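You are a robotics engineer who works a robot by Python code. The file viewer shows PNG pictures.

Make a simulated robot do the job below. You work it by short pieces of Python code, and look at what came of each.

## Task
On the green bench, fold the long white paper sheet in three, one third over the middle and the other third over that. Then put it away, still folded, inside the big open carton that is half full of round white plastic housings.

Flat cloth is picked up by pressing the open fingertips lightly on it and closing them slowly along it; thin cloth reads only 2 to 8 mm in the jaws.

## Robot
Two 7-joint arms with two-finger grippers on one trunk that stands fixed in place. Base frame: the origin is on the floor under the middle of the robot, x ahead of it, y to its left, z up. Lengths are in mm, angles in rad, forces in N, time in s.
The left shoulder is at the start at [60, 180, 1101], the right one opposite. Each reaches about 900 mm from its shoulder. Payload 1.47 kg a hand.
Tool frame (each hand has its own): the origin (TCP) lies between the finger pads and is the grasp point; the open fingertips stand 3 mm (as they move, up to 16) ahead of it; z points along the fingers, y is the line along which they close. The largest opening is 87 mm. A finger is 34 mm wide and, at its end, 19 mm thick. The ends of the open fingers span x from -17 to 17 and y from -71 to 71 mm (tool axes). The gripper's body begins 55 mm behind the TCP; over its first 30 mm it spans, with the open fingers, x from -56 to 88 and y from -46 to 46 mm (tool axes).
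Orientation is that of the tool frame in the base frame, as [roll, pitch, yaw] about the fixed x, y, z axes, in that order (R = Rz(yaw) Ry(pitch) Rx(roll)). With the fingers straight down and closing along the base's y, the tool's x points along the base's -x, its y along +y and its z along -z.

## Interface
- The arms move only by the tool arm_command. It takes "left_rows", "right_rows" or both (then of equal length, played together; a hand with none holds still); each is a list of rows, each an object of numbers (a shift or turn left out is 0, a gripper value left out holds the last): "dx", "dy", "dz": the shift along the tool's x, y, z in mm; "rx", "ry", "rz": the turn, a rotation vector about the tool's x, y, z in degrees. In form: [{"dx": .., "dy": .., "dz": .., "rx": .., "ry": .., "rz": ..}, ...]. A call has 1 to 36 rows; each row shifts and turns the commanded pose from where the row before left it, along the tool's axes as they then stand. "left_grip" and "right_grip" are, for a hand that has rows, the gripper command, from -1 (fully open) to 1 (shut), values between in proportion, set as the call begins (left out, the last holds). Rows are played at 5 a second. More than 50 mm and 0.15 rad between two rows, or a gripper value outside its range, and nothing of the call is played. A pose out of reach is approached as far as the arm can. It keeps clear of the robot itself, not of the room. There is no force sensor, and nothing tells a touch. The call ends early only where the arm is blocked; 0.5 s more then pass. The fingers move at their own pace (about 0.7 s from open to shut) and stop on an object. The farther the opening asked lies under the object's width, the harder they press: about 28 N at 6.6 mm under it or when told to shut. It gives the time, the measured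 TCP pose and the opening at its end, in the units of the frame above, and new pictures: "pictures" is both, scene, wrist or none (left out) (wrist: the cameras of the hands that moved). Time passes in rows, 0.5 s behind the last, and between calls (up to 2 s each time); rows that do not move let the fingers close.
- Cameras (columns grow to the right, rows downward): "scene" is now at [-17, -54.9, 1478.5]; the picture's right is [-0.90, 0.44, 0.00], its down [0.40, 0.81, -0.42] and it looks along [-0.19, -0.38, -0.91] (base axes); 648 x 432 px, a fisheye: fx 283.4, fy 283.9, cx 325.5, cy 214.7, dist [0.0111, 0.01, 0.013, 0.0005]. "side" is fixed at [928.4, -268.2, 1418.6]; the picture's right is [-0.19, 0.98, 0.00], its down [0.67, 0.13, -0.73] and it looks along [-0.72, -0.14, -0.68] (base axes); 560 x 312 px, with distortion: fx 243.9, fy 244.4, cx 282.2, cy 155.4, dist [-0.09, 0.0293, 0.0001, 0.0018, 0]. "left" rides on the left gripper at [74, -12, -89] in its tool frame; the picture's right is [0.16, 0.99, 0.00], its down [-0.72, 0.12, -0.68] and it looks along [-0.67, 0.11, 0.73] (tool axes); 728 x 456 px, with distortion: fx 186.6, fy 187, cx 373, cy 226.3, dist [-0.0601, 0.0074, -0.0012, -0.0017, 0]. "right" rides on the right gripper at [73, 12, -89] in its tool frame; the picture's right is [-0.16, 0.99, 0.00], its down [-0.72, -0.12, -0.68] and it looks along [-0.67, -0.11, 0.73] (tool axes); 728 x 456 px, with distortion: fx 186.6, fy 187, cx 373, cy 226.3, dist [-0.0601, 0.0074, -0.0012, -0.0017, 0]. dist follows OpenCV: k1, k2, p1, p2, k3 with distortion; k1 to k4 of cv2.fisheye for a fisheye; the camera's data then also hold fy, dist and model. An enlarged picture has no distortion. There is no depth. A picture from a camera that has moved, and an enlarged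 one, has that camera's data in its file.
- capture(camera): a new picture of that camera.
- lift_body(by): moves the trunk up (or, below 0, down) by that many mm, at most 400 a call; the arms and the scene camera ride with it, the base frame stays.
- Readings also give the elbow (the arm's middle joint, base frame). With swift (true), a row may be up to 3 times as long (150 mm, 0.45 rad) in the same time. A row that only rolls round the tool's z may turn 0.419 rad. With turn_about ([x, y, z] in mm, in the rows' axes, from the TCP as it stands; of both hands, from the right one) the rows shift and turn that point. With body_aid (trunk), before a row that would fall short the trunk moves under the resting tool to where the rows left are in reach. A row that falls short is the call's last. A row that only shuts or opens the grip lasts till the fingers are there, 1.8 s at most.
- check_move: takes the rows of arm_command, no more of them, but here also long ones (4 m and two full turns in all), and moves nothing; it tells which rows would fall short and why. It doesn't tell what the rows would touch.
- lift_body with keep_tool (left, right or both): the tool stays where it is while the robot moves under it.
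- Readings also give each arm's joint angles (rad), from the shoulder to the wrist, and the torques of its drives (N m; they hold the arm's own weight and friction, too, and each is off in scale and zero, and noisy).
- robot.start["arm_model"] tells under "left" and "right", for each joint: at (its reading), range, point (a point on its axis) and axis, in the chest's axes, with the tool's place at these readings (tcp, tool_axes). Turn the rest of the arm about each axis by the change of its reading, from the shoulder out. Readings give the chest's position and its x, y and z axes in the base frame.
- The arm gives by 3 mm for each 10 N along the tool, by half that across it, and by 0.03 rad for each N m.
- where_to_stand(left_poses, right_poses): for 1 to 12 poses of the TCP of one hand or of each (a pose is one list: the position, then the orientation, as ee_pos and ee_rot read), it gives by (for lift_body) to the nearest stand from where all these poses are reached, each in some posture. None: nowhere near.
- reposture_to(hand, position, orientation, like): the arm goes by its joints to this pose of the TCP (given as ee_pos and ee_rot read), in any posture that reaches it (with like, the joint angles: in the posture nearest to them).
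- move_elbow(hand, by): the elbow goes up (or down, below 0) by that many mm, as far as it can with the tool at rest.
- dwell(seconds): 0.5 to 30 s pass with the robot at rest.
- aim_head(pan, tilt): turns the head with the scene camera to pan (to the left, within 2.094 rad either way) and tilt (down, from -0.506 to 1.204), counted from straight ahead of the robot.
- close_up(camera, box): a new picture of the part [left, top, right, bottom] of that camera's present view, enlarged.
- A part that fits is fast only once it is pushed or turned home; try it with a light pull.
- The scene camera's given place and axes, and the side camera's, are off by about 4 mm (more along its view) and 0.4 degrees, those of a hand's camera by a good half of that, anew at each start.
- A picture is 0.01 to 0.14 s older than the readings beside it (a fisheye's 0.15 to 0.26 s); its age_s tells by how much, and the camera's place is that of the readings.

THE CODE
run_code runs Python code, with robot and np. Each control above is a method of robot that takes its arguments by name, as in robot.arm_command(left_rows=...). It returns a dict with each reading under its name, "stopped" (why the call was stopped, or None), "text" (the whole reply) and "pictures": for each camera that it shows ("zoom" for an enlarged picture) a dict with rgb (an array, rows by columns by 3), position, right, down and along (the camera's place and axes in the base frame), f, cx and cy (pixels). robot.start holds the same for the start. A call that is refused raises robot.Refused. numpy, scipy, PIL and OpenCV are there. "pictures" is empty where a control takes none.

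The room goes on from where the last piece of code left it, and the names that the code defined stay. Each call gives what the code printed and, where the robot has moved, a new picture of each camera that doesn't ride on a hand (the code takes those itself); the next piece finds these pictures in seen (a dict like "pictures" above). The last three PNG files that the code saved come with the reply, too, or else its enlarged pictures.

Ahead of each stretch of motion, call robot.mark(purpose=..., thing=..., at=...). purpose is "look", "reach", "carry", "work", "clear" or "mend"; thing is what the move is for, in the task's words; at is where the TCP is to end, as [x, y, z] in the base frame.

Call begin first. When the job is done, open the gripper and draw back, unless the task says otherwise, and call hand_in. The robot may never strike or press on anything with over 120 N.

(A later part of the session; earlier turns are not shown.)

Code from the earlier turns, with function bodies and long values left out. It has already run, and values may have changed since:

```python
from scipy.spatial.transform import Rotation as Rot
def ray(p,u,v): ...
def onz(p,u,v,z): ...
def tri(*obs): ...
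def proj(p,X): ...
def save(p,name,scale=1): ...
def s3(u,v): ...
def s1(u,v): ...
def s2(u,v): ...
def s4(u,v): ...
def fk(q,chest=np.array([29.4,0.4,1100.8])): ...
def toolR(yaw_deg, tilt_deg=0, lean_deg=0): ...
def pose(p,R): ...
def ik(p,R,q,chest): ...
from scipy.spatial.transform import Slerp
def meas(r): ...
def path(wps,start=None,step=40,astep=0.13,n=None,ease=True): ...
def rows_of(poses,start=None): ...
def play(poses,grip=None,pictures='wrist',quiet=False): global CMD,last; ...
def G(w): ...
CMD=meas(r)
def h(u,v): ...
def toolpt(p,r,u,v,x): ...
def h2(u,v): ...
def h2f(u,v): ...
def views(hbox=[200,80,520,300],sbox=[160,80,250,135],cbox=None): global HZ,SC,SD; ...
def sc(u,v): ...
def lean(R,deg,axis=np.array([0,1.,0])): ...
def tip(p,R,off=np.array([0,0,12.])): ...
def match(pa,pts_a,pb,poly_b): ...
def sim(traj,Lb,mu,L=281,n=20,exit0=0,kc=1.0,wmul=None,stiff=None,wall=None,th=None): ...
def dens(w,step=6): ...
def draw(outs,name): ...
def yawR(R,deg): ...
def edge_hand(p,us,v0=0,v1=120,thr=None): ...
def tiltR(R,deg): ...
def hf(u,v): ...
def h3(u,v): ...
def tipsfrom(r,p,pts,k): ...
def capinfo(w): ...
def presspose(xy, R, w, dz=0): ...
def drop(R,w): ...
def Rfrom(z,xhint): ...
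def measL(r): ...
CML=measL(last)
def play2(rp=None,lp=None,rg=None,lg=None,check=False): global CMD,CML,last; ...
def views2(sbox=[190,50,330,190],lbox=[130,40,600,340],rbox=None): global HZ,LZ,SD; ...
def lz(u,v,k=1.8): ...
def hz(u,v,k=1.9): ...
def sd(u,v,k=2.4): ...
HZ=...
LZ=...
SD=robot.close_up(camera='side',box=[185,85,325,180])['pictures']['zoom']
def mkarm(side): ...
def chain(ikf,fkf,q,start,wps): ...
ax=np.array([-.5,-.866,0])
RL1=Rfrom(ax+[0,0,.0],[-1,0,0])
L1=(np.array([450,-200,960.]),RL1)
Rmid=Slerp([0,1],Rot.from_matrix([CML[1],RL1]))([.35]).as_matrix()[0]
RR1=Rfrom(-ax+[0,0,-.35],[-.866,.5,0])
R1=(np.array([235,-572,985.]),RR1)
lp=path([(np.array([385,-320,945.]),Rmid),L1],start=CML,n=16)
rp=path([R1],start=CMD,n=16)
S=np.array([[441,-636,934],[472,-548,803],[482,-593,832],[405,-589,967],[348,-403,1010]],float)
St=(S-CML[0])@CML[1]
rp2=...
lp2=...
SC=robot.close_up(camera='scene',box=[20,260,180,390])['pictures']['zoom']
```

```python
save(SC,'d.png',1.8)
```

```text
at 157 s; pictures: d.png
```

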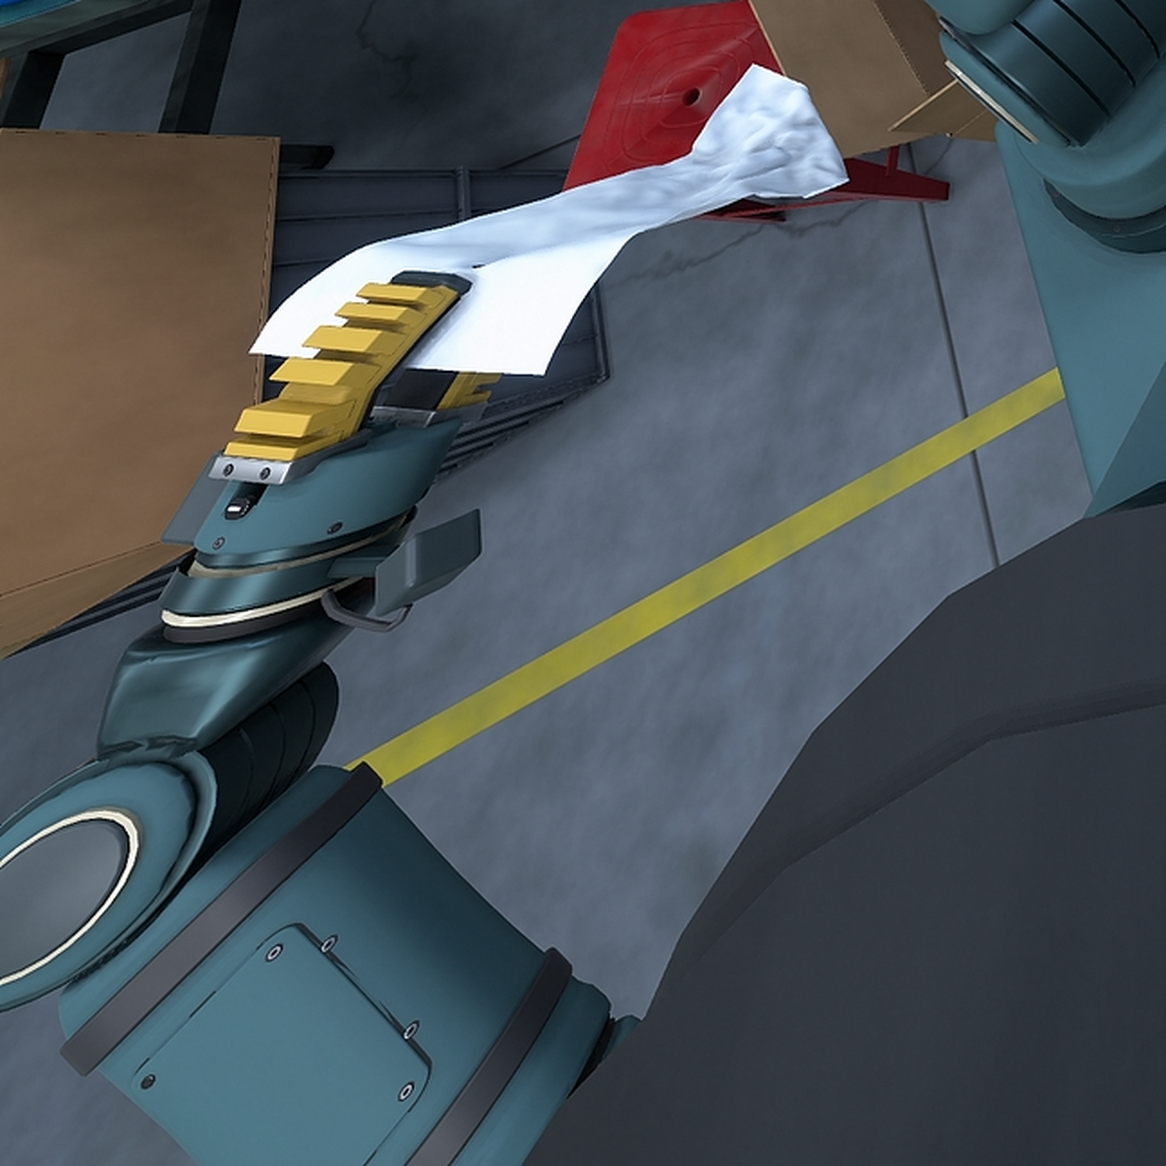

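```python
L=lambda u,v:lz(u,v,1.5);H=lambda u,v:hz(u,v,1.5);C=lambda u,v:(SC,u/1.8,v/1.8)
pts={}
for nm,obs in [('NB',[L(840,393),sd(612,583)]),('NF?',[sd(258,468),H(250,533),C(752,66)]),('NF?b',[sd(258,468),H(180,428),C(805,85)]),('NF c',[H(250,533),C(752,66)]),('d',[H(180,428),C(805,85)]),('kink',[sd(400,622),H(350,510)]),('kink2',[sd(400,622),H(250,533)]),('back bend',[L(880,205),H(262,118),C(848,180)]),('A1',[sd(715,463),C(250,352)]),('A2',[sd(1009,134),C(545,374)])]:
    X,e=tri(*obs);pts[nm]=X;print(nm,X,e,'sd',(proj(SD,X)*2.4).round(),'H',(proj(HZ,X)*1.5).round(),'L',(proj(LZ,X)*1.5).round(),'C',(proj(SC,X)*1.8).round())
```

```text
NB [ 400.9 -221.9  723.7] [1.6, 1.6] sd [[610. 579.]] H [[254. 299.]] L [[844. 395.]] C [[811. 210.]]
NF? [ 404.3 -361.7  766.5] [6.2, 3.4, 7.7] sd [[244. 459.]] H [[256. 539.]] L [[531. 386.]] C [[757.  72.]]
NF?b [ 377.7 -344.6  739.2] [16.6, 14.1, 5.2] sd [[300. 457.]] H [[180. 465.]] L [[589. 356.]] C [[807.  80.]]
NF c [ 400.  -365.8  771.5] [3.9, 3.9] sd [[235. 440.]] H [[258. 539.]] L [[524. 380.]] C [[757.  66.]]
d [ 371.3 -335.5  745.8] [3.9, 3.9] sd [[326. 437.]] H [[188. 435.]] L [[595. 345.]] C [[810.  84.]]
kink [ 463.7 -294.9  764.5] [0.4, 0.4] sd [[401. 621.]] H [[350. 511.]] L [[579. 476.]] C [[700. 167.]]
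kink2 [ 443.  -307.5  722.8] [12.8, 12.8] sd [[369. 637.]] H [[255. 507.]] L [[626. 450.]] C [[757. 145.]]
back bend [ 337.  -215.3  768. ] [4.9, 2.3, 5.6] sd [[651. 378.]] H [[260. 125.]] L [[857. 206.]] C [[851. 185.]]
A1 [ 541.5 -219.6  966.4] [6.0, 6.0] sd [[693. 454.]] H [[772. 476.]] L [[262. 634.]] C [[246. 364.]]
A2 [ 395.4 -136.3  963.4] [5.6, 5.6] sd [[990. 129.]] H [[778.  43.]] L [[376.  98.]] C [[542. 386.]]
at 157 s; pictures: none, as the robot has not moved
```

```python
E=np.array([378,-328,745+130.]);a=np.array([.5,.866,.12]);a/=np.linalg.norm(a)
RG=Rfrom(a,[-.866,.5,0])
rp=path([(np.array([300,-470,900.]),Rfrom([.5,.866,-.08],[-.866,.5,0])),(E-55*a,RG)],start=CMD,n=10)
lp=path([(CML[0]+[0,0,130],CML[1])],start=CML,n=10)
if play2(rp,lp,check=True):
    robot.mark(purpose='reach',thing='free end of the paper sheet',at=list(map(float,E-55*a)))
    r=play2(rp,lp)
    views2(sbox=[265,115,385,205],lbox=[340,0,728,330],rbox=[200,20,560,330])
```

```text
every row is in reach
right t 159.4 [ 346.6 -376.2  866.9] err [-4.1 -0.9 -1.5] [0.1 0.1 0. ] w 86.8 q [0.962, 0.674, -0.188, 2.012, 1.012, 1.738, -1.419] elbow [204.8, -470.0, 1168.4]
left t 159.4 [ 449.9 -200.1 1088.6] err [-0.1 -0.1 -1.4] [-0.1 -0.2  0.2] w 0.2 q [0.323, 1.613, 1.646, 1.616, -0.494, 0.902, 0.532] elbow [417.4, 251.0, 956.8]
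at 160 s; pictures: scene, side, a.png, b.png, c.png
```

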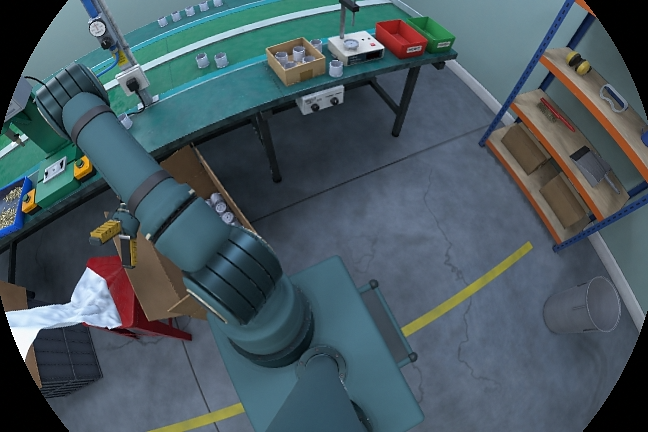

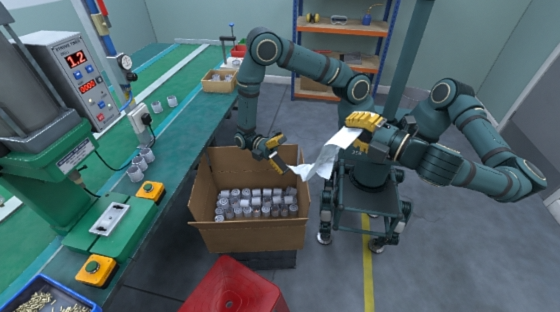

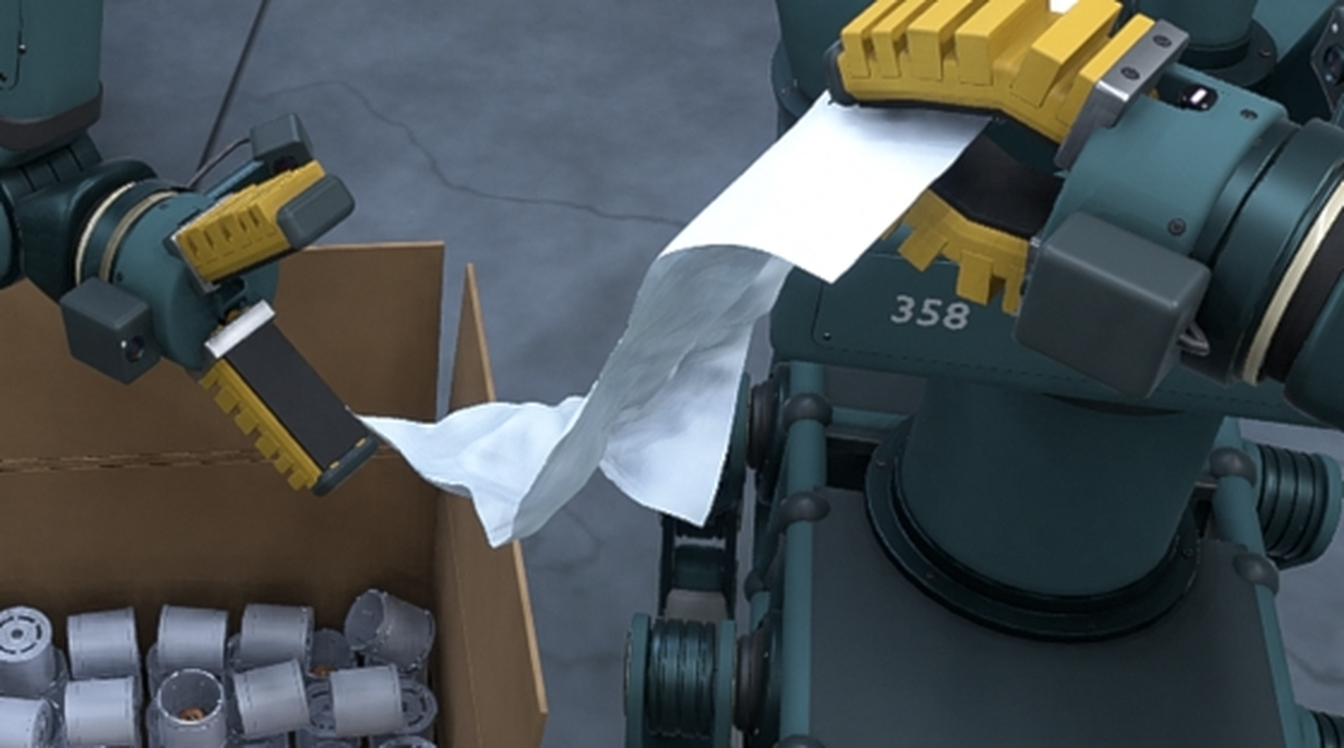

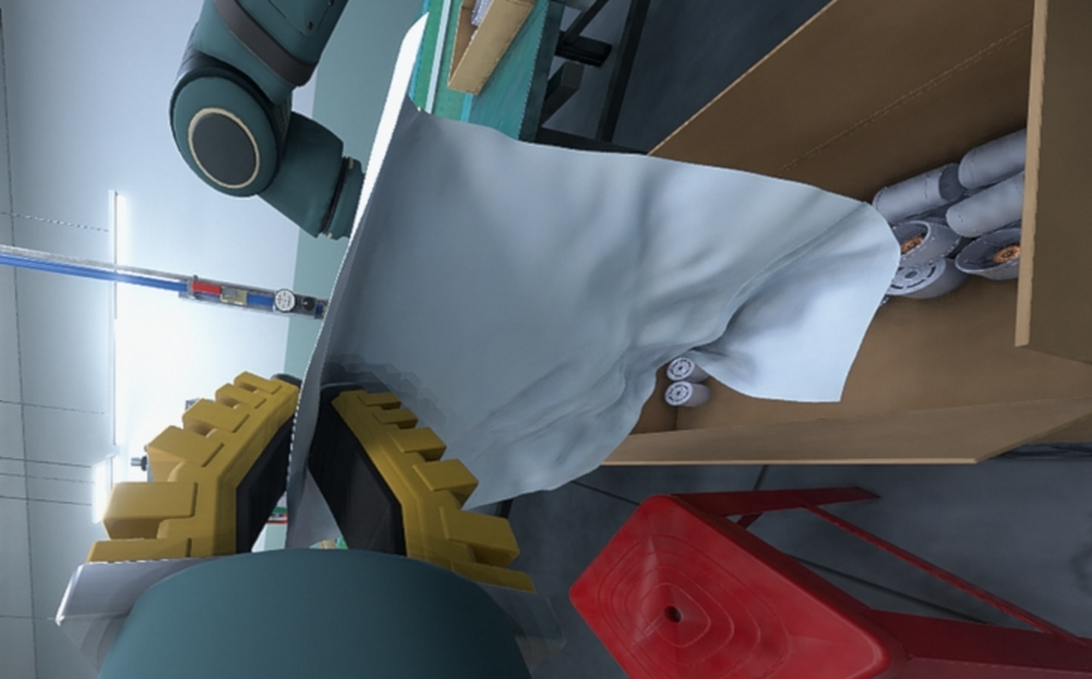

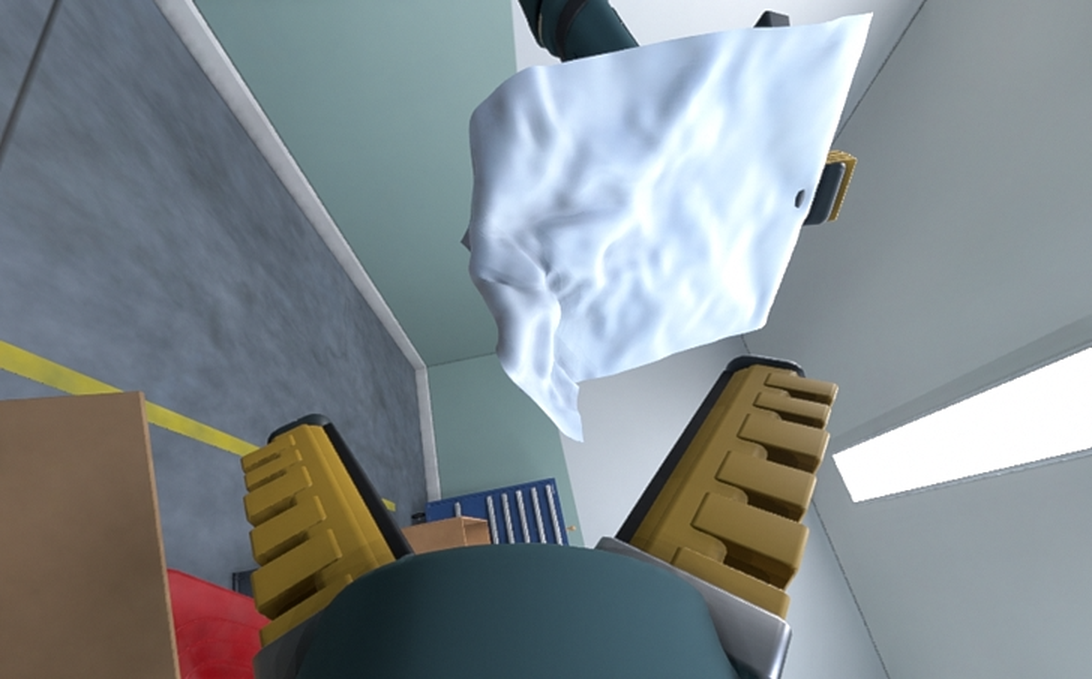

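```python
SC=robot.close_up(camera='scene',box=[40,255,140,345])['pictures']['zoom'];save(SC,'d.png',1.5)
HZ2=robot.close_up(camera='right',box=[330,110,440,250])['pictures']['zoom'];save(HZ2,'e.png',1.8)
p,R=meas(r)
tl=lambda X:((np.array(X)-p)@R).round()
for nm,obs in [('NF',[sd(358,415),H(582,441)]),('d',[sd(435,423),H(500,358)]),('NB',[sd(703,525),L(840,402),H(462,240)]),('kink',[sd(497,546),H(580,385)])]:
    X,e=tri(*obs);print(nm,X,e,tl(X))
edgeH=np.array([(582,441),(540,400),(500,358),(495,320),(470,275),(470,250)])/1.5
edgeS=np.array([(358,415),(395,418),(435,423),(460,408),(490,403),(540,402),(580,398),(600,440),(600,465),(650,505),(703,525)])/2.4
for X,e in match(HZ,edgeH,SD,edgeS): print(X,e,tl(X),(proj(SC,X)*1.5).round())
edgeL=np.array([(690,350),(720,380),(750,397),(840,402)])/1.5
for X,e in match(LZ,edgeL,SD,edgeS): print('L',X,e,tl(X),(proj(HZ,X)*1.5).round())
```

```text
NF [ 414.1 -355.   895. ] [4.0, 4.0] [-48.  22.  55.]
d [ 378.9 -326.1  862.9] [0.1, 0.1] [ -3. -11.  59.]
NB [ 406.1 -221.8  854. ] [2.1, 1.2, 1.7] [ 26. -33. 161.]
kink [ 482.3 -292.7  912.7] [0.8, 0.8] [-76.  29. 145.]
[ 414.1 -355.   895. ] [4.0, 4.0] [-48.  22.  55.] [[587. 288.]]
[ 393.2 -342.8  876.8] [0.1, 0.1] [-24.   4.  53.] [[683. 300.]]
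[ 378.9 -326.1  862.9] [0.1, 0.1] [ -3. -11.  59.] [[751. 325.]]
[ 368.8 -314.1  864.3] [0.0, 0.0] [ 12. -10.  64.] [[775. 340.]]
[ 357.4 -299.4  858.1] [0.0, 0.0] [ 29. -17.  70.] [[818. 361.]]
[ 380.  -261.3  858.3] [0.0, 0.0] [ 29. -23. 114.] [[769. 472.]]
L [ 383.7 -267.4  882.1] [0.1, 0.1] [ 22.   1. 114.] [[520. 255.]]
L [ 398.2 -258.3  869.5] [0.1, 0.1] [ 14. -13. 127.] [[497. 269.]]
L [ 406.3 -245.5  866.6] [0.1, 0.1] [ 14. -18. 142.] [[491. 264.]]
L [ 406.1 -222.1  856.1] [0.1, 0.1] [ 25. -30. 161.] [[467. 237.]]
at 160 s; pictures: d.png, e.png
```

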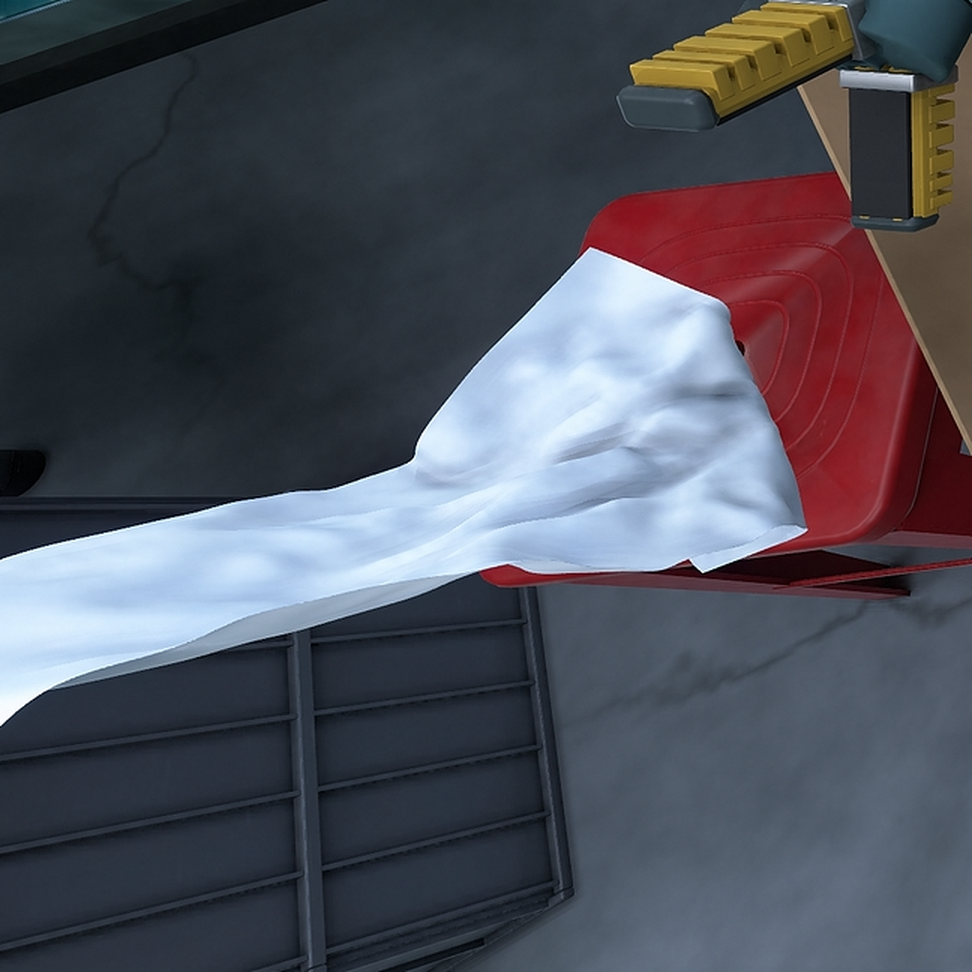

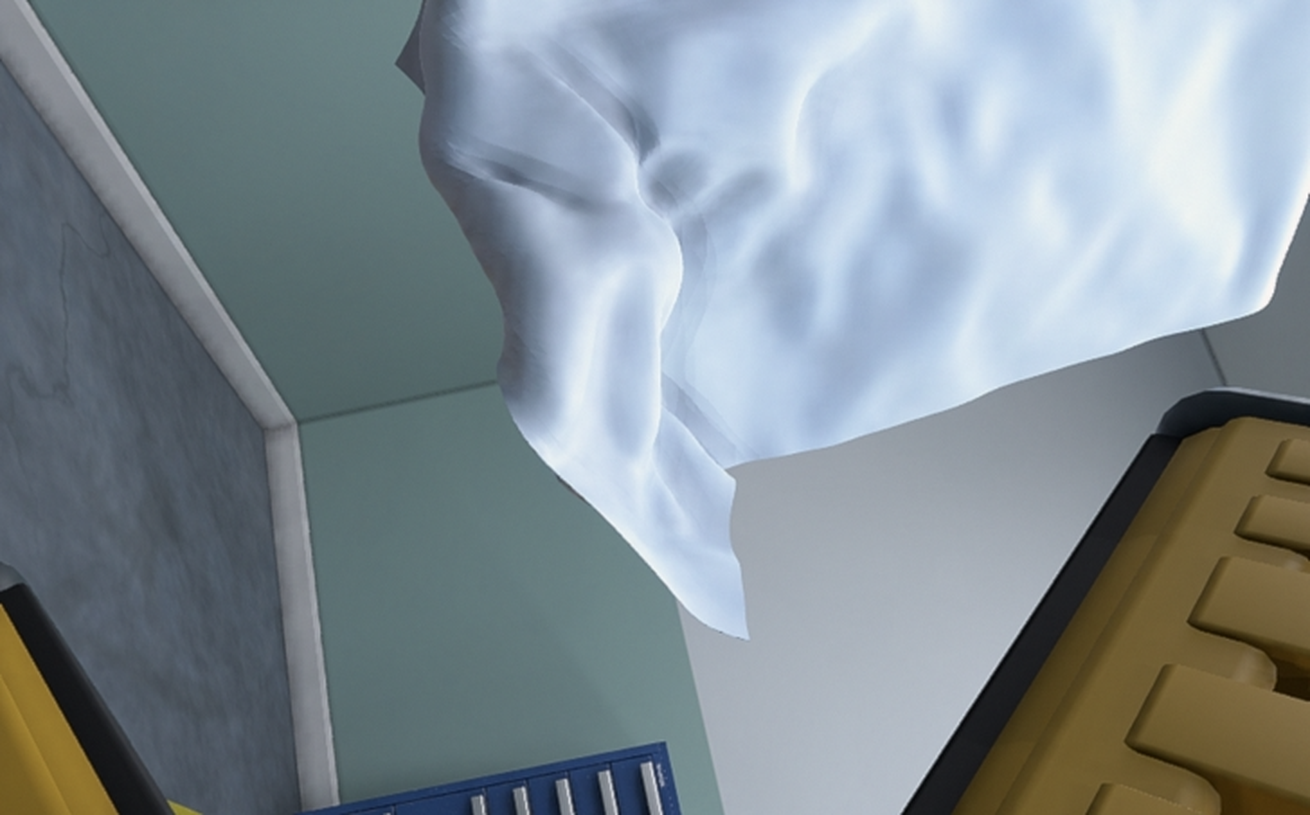

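```python
def dirv(deg): a=np.radians(deg);return np.array([np.cos(a),np.sin(a),0])
Z=np.array([0,0,1.])
def RL(psi,th): # left tool: sheet's top side faces psi, tool pitched down by th
    n=dirv(psi);t=np.radians(th);return Rfrom(n*np.cos(t)-Z*np.sin(t),dirv(psi-90))
def RRs(g,roll,pitch=0): # right tool pointing to g, roll 0: tool y up
    t=np.radians(pitch);z=dirv(g)*np.cos(t)-Z*np.sin(t);R=Rfrom(z,dirv(g+90));return R@Rot.from_euler('z',roll,degrees=True).as_matrix()
print(RRs(60,0,-7).round(2),CMD[1].round(2),RRs(15,150).round(2))
lw=[(np.array([490,-170,1095.]),RL(-100,40)),(np.array([525,-135,1105.]),RL(-50,78)),(np.array([530,-130,1110.]),RL(12,88))]
rw=[(np.array([325,-370,865.]),RRs(48,45,0)),(np.array([345,-280,855.]),RRs(28,100,0)),(np.array([400,-175,845.]),RRs(12,150,0))]
lp=path(lw,start=CML,n=24);rp=path(rw,start=CMD,n=24)
for a,b in ((lp,CML),(rp,CMD)):
    rows=np.array([list(x.values()) for x in rows_of(a,b)]);print(np.linalg.norm(rows[:,:3],axis=1).max(),np.radians(np.linalg.norm(rows[:,3:],axis=1).max()))
for (p,R),(p2,R2) in list(zip(lp,rp))[::2]: print(p.round(),p2.round(),np.linalg.norm((p-p2)[:2]).round())
play2(rp,lp,check=True)
```

```text
[[-0.87 -0.06  0.5 ]
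 [ 0.5  -0.11  0.86]
 [ 0.    0.99  0.12]] [[-0.87 -0.06  0.5 ]
 [ 0.5  -0.1   0.86]
 [ 0.    0.99  0.12]] [[ 0.22  0.13  0.97]
 [-0.84 -0.48  0.26]
 [ 0.5  -0.87  0.  ]]
9.075950769214428 0.1284807672943308
17.471481471622518 0.11903916060347701
[ 454. -197. 1090.] [ 348. -375.  868.] 207.0
[ 468. -187. 1092.] [ 336. -374.  868.] 229.0
[ 481. -177. 1094.] [ 328. -373.  867.] 248.0
[ 492. -168. 1095.] [ 325. -370.  865.] 263.0
[ 503. -158. 1098.] [ 326. -362.  864.] 270.0
[ 513. -148. 1101.] [ 330. -343.  861.] 268.0
[ 521. -139. 1103.] [ 335. -317.  859.] 257.0
[ 525. -135. 1105.] [ 342. -290.  856.] 240.0
[ 527. -133. 1107.] [ 350. -266.  854.] 221.0
[ 528. -132. 1108.] [ 362. -240.  851.] 198.0
[ 529. -131. 1109.] [ 378. -212.  848.] 172.0
[ 530. -130. 1110.] [ 395. -183.  846.] 145.0
right hand would fall short: row 16, 17, 18, 19, 20, 21, 22, 23 (row 16: joint 4 at its end (1 is at the shoulder); short by 9.0 mm and 0.087 rad; the last pose is in reach with the trunk moved by 150.0 mm; with body_aid the robot looks for a place from which the rows are in reach)
at 160 s; pictures: scene, side
```

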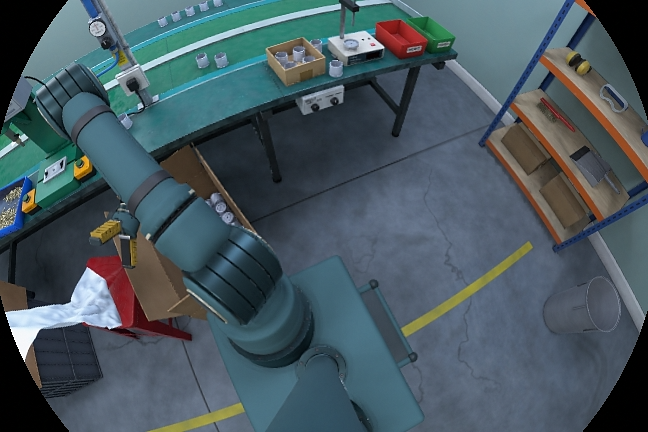

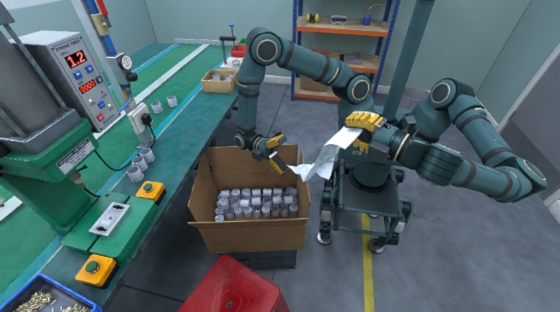

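```python
lw=[(np.array([520,-165,1085.]),RL(-100,40)),(np.array([600,-110,1080.]),RL(-45,76)),(np.array([630,-90,1080.]),RL(25,85))]
rw=[(np.array([365,-360,855.]),RRs(50,45,0)),(np.array([430,-270,835.]),RRs(38,100,0)),(np.array([505,-150,815.]),RRs(25,150,0))]
lp=path(lw,start=CML,n=24);rp=path(rw,start=CMD,n=24)
print([np.linalg.norm((p-p2)[:2]).round() for (p,R),(p2,R2) in zip(lp,rp)])
if play2(rp,lp,check=True):
    robot.mark(purpose='mend',thing='curled-under corner of the paper sheet: turn it to the right hand',at=[505,-150,815])
    r=play2(rp,lp)
    SDf=robot.capture(camera='side')['pictures']['side']
    print(proj(SDf,[CML[0],CMD[0]]))
    views2(sbox=[300,160,460,290],lbox=[130,0,600,330],rbox=[170,20,570,330])
```

```text
[np.float64(207.0), np.float64(218.0), np.float64(228.0), np.float64(237.0), np.float64(246.0), np.float64(253.0), np.float64(261.0), np.float64(268.0), np.float64(273.0), np.float64(275.0), np.float64(274.0), np.float64(271.0), np.float64(266.0), np.float64(258.0), np.float64(248.0), np.float64(239.0), np.float64(229.0), np.float64(218.0), np.float64(206.0), np.float64(193.0), np.float64(179.0), np.float64(164.0), np.float64(147.0), np.float64(139.0)]
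every row is in reach
right t 165.6 [ 503.6 -149.2  814.5] err [-1.4  0.8 -0.5] [0.2 0.3 0.2] w 86.8 q [0.583, 0.965, 0.182, 2.379, 2.295, 1.435, 0.487] elbow [330.5, -402.3, 1107.4]
left t 165.6 [ 628.6  -89.9 1078.3] err [-1.4  0.1 -1.7] [0.  0.2 0.4] w 0.2 q [-0.363, 1.009, 0.564, 0.78, -0.808, 1.656, 2.758] elbow [359.1, 109.1, 1203.3]
[[413.39506637 196.58137554]
 [350.02602795 216.31821609]]
at 167 s; pictures: scene, side, a.png, b.png, c.png
```

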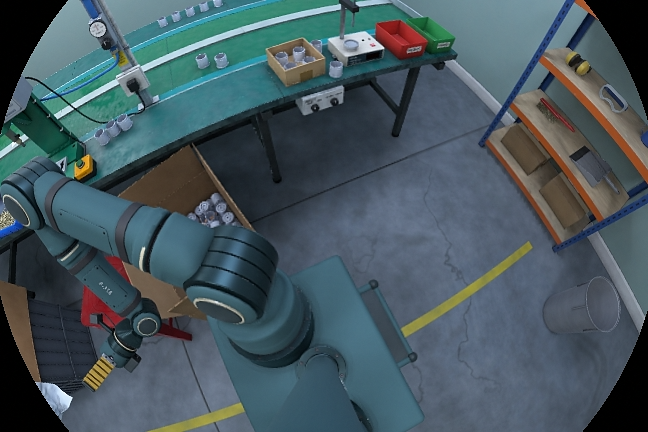

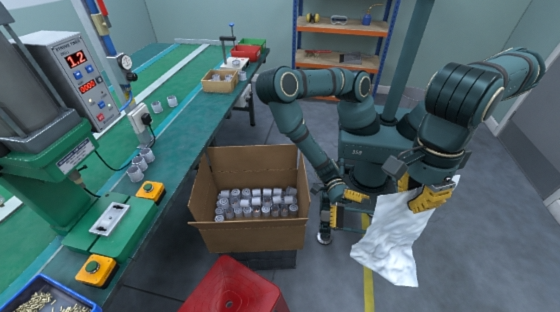

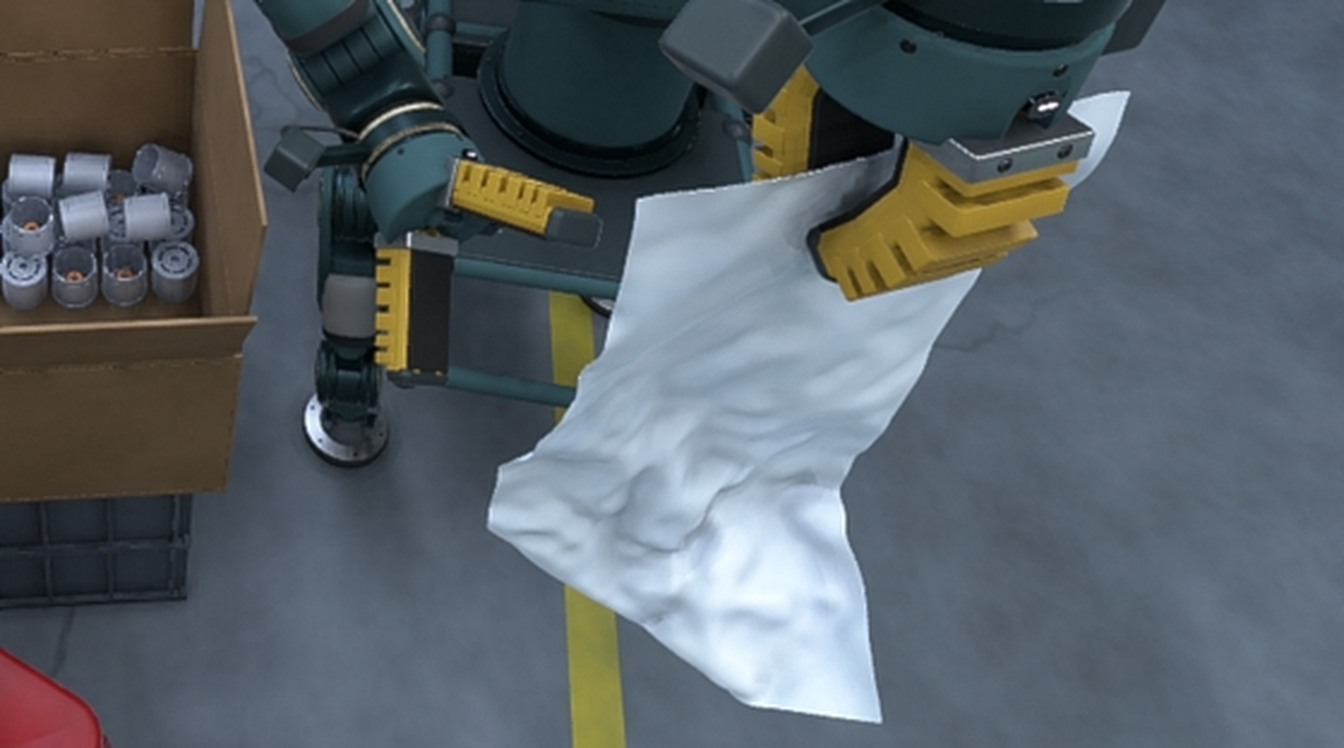

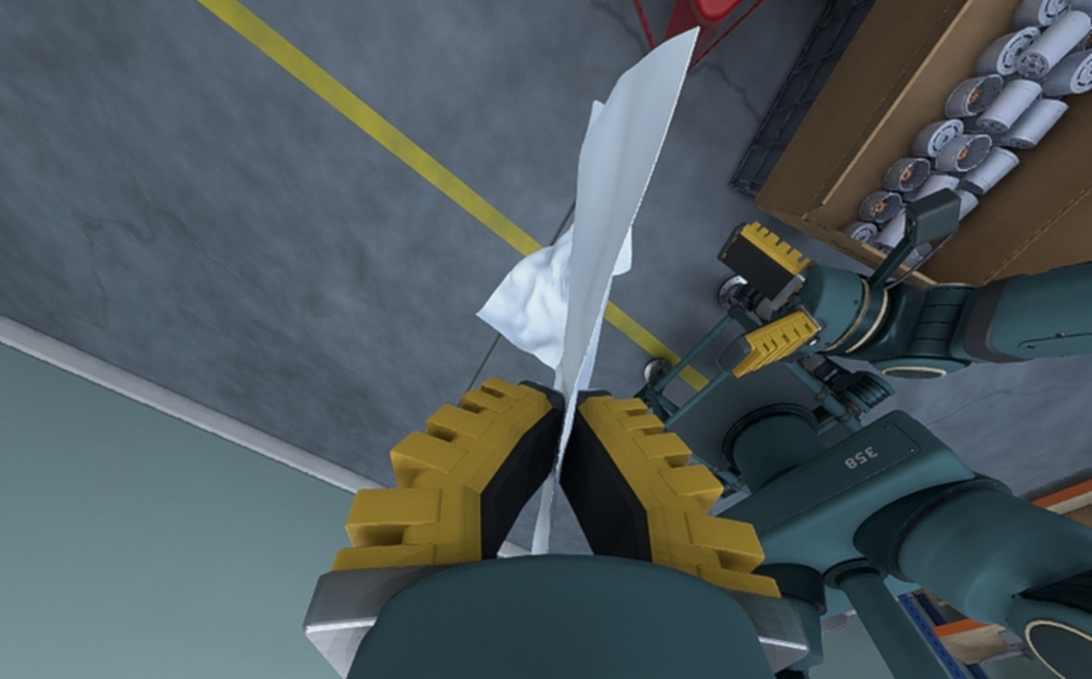

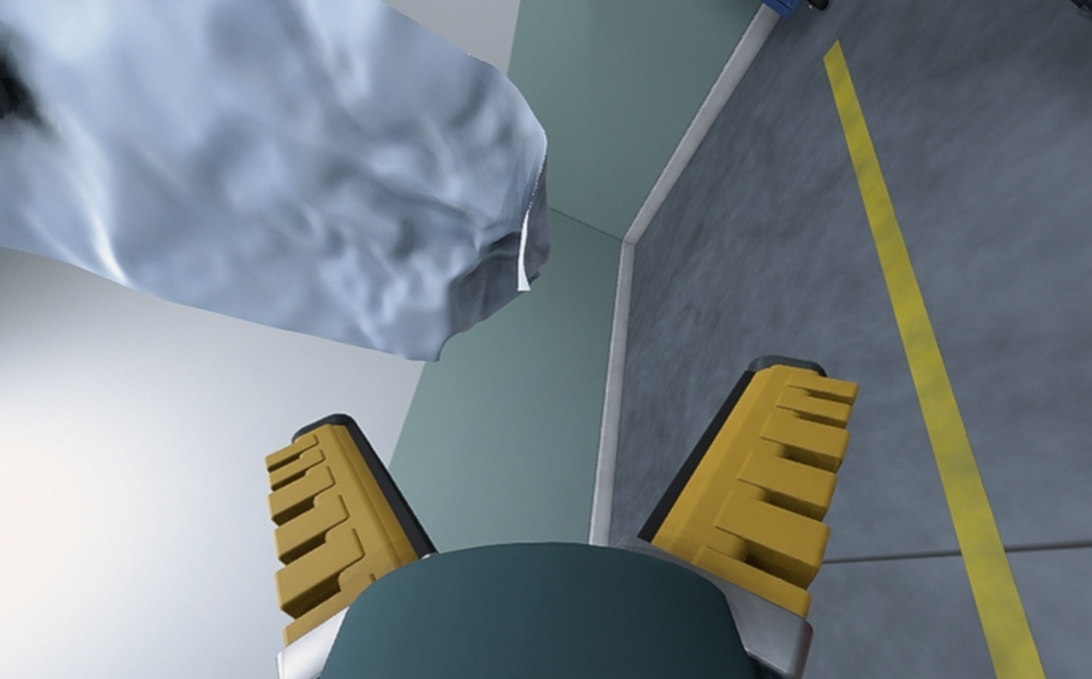

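```python
p,R=meas(r);pl,Rl=measL(r)
tl=lambda X:((np.array(X)-p)@R).round()
nbz=lambda X:np.array([(X-pl)@dirv(25),(X-pl)@dirv(-65),X[2]-pl[2]]).round()
for nm,obs in [('NB',[H(523,290),L(628,271)]),('bend',[H(545,135),sd(489,523)]),('bend0',[H(497,70),sd(499,467)]),('bendL',[L(597,100),sd(489,523)]),('NF',[sd(881,722),L(476,315)]),('d',[sd(750,704),L(525,257)]),('kink',[sd(840,487),H(438,360)]),('A2',[sd(637,199),L(699,27)])]:
    X,e=tri(*obs);print(nm,X,e,'tool',tl(X),'nbz',nbz(X),'H',(proj(HZ,X)*1.5).round(),'sd',(proj(SD,X)*2.4).round(),'L',(proj(LZ,X)*1.5).round())
HZ2=robot.close_up(camera='right',box=[320,40,450,200])['pictures']['zoom'];save(HZ2,'e.png',1.8)
LZ2=robot.close_up(camera='left',box=[320,40,450,200])['pictures']['zoom'];save(LZ2,'f.png',1.8)
```

```text
NB [ 598.6 -112.5  829.8] [0.5, 0.5] tool [ 14. -10. 102.] nbz [ -37.    8. -248.] H [[523. 289.]] sd [[577. 475.]] L [[628. 272.]]
bend [ 635.9 -156.6  840.5] [2.0, 2.0] tool [ 68.   8. 116.] nbz [ -22.   64. -238.] H [[542. 140.]] sd [[485. 525.]] L [[632. 187.]]
bend0 [ 628.  -164.3  866.6] [10.0, 10.0] tool [ 84. -12. 106.] nbz [ -32.   67. -212.] H [[480.  97.]] sd [[478. 477.]] L [[651. 186.]]
bendL [ 679.3 -171.2  927.6] [0.8, 0.8] tool [139. -52. 149.] nbz [  12.   95. -151.] H [[355. -76.]] sd [[491. 524.]] L [[599.  99.]]
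NF [691.4  -7.3 849.2] [0.7, 0.7] tool [-24. -55. 230.] nbz [  92.  -48. -229.] H [[488. 292.]] sd [[879. 722.]] L [[476. 316.]]
d [681.6 -57.2 822.8] [10.7, 10.7] tool [ -2. -11. 200.] nbz [  62.   -7. -256.] H [[533. 265.]] sd [[722. 694.]] L [[516. 266.]]
kink [606.7 -13.4 870.1] [1.5, 1.5] tool [-41. -88. 151.] nbz [  12.  -79. -208.] H [[436. 361.]] sd [[838. 490.]] L [[553. 372.]]
A2 [ 664.9 -165.9 1110.6] [2.2, 2.2] tool [ 220. -216.  138.] nbz [ 1. 84. 32.] H [[-424. -459.]] sd [[631. 194.]] L [[677.  40.]]
at 170 s; pictures: e.png, f.png
```

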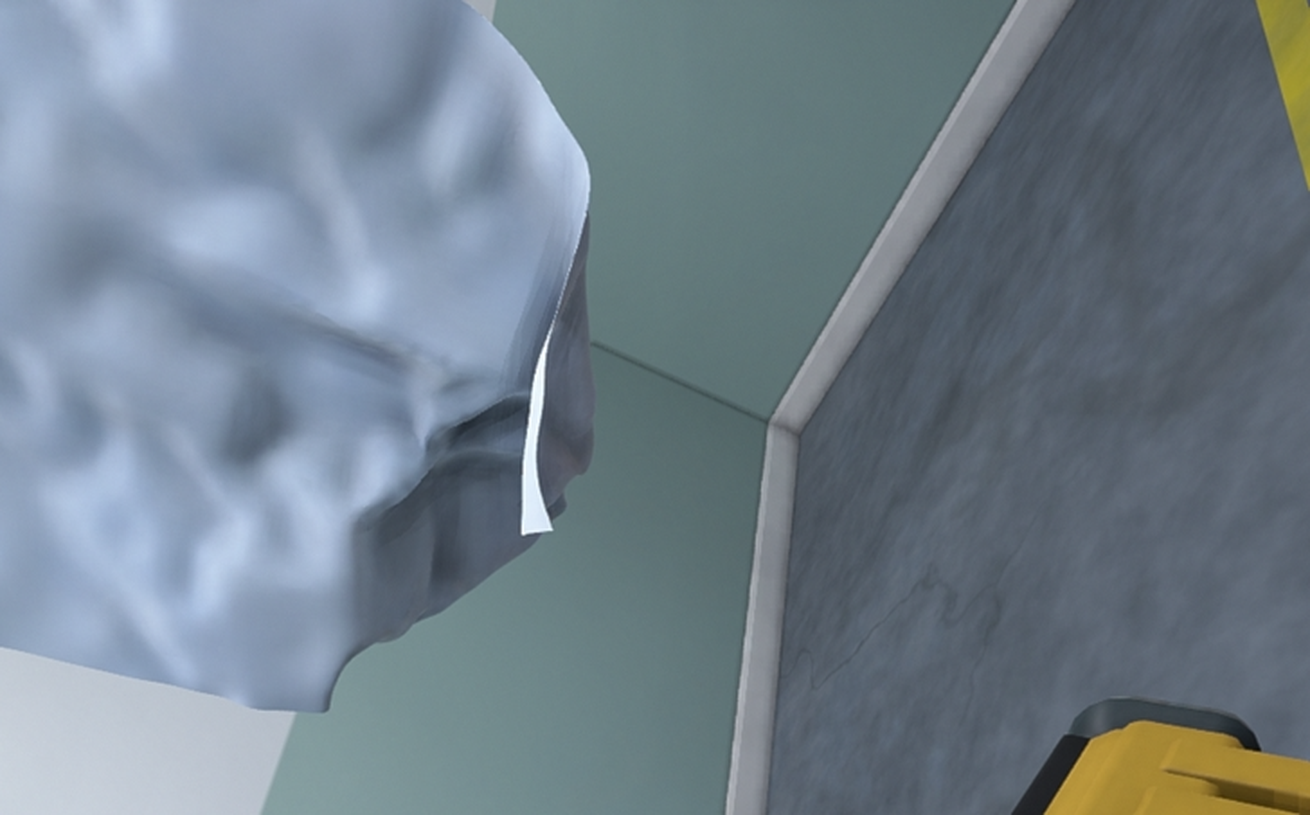

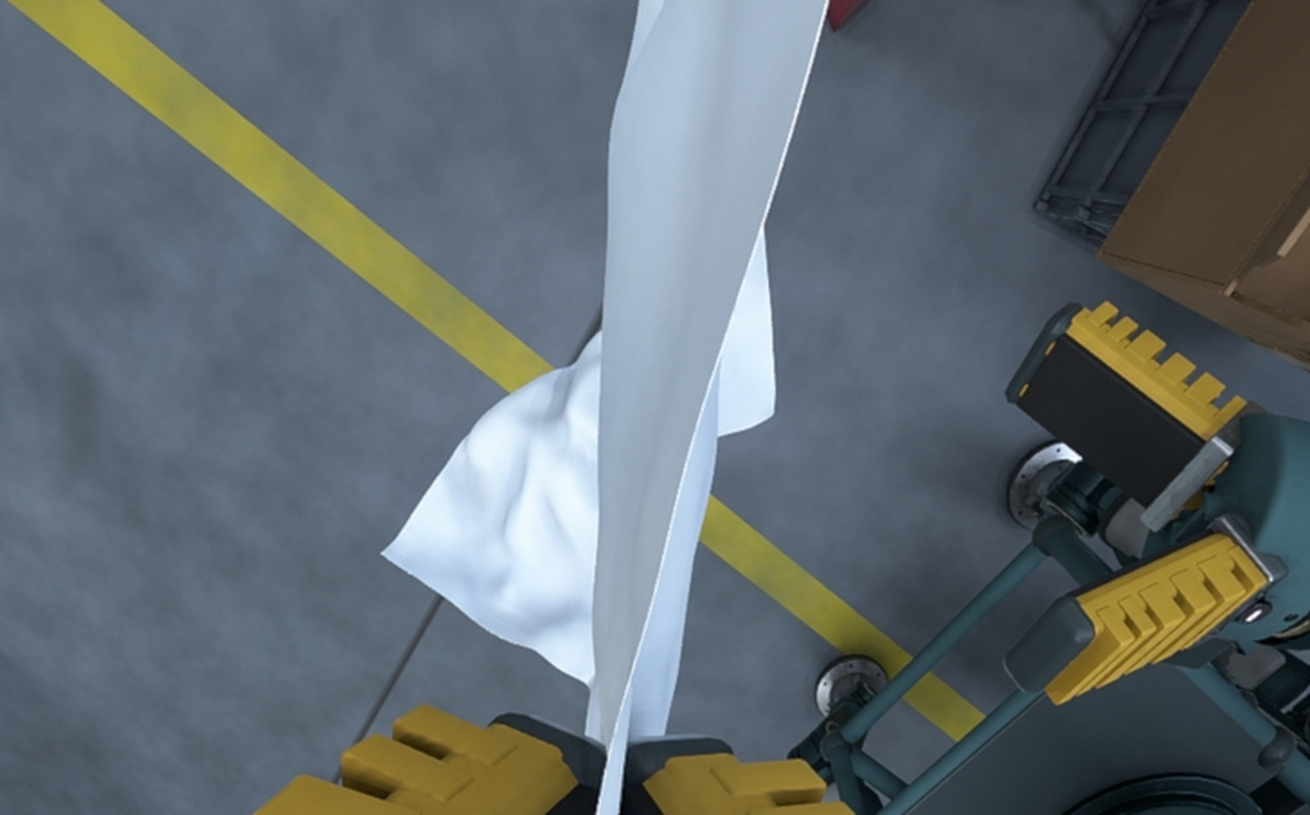

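```python
RGn=R@Rot.from_euler('z',16,degrees=True).as_matrix()
PG=p+R@np.array([32,-4,120.])
rp=path([(p+R@np.array([27,-3,65.]),R@Rot.from_euler('z',13,degrees=True).as_matrix()),(PG,RGn)],start=CMD,n=7)
if play2(rp,check=True):
    robot.mark(purpose='reach',thing='curled-under corner of the paper sheet',at=list(map(float,PG)))
    r=play2(rp,rg=G(42))
    views2(sbox=[320,190,440,295],lbox=[300,40,480,230],rbox=[250,80,500,300])
```

```text
every row is in reach
right t 174.1 [ 621.  -120.8  833.8] err [-2.2  0.6  0.3] [-0.2  0.2  0.3] w 43.7 q [0.487, 0.986, 0.326, 2.07, 2.443, 1.159, 0.871] elbow [351.2, -371.7, 1108.3]
left t 174.1 [ 628.8  -89.5 1078.4] err [-1.2  0.5 -1.6] [0.1 0.1 0.3] w 0.2 q [-0.365, 1.009, 0.564, 0.777, -0.808, 1.658, 2.754] elbow [358.1, 110.4, 1201.8]
at 176 s; pictures: scene, side, a.png, b.png, c.png
```

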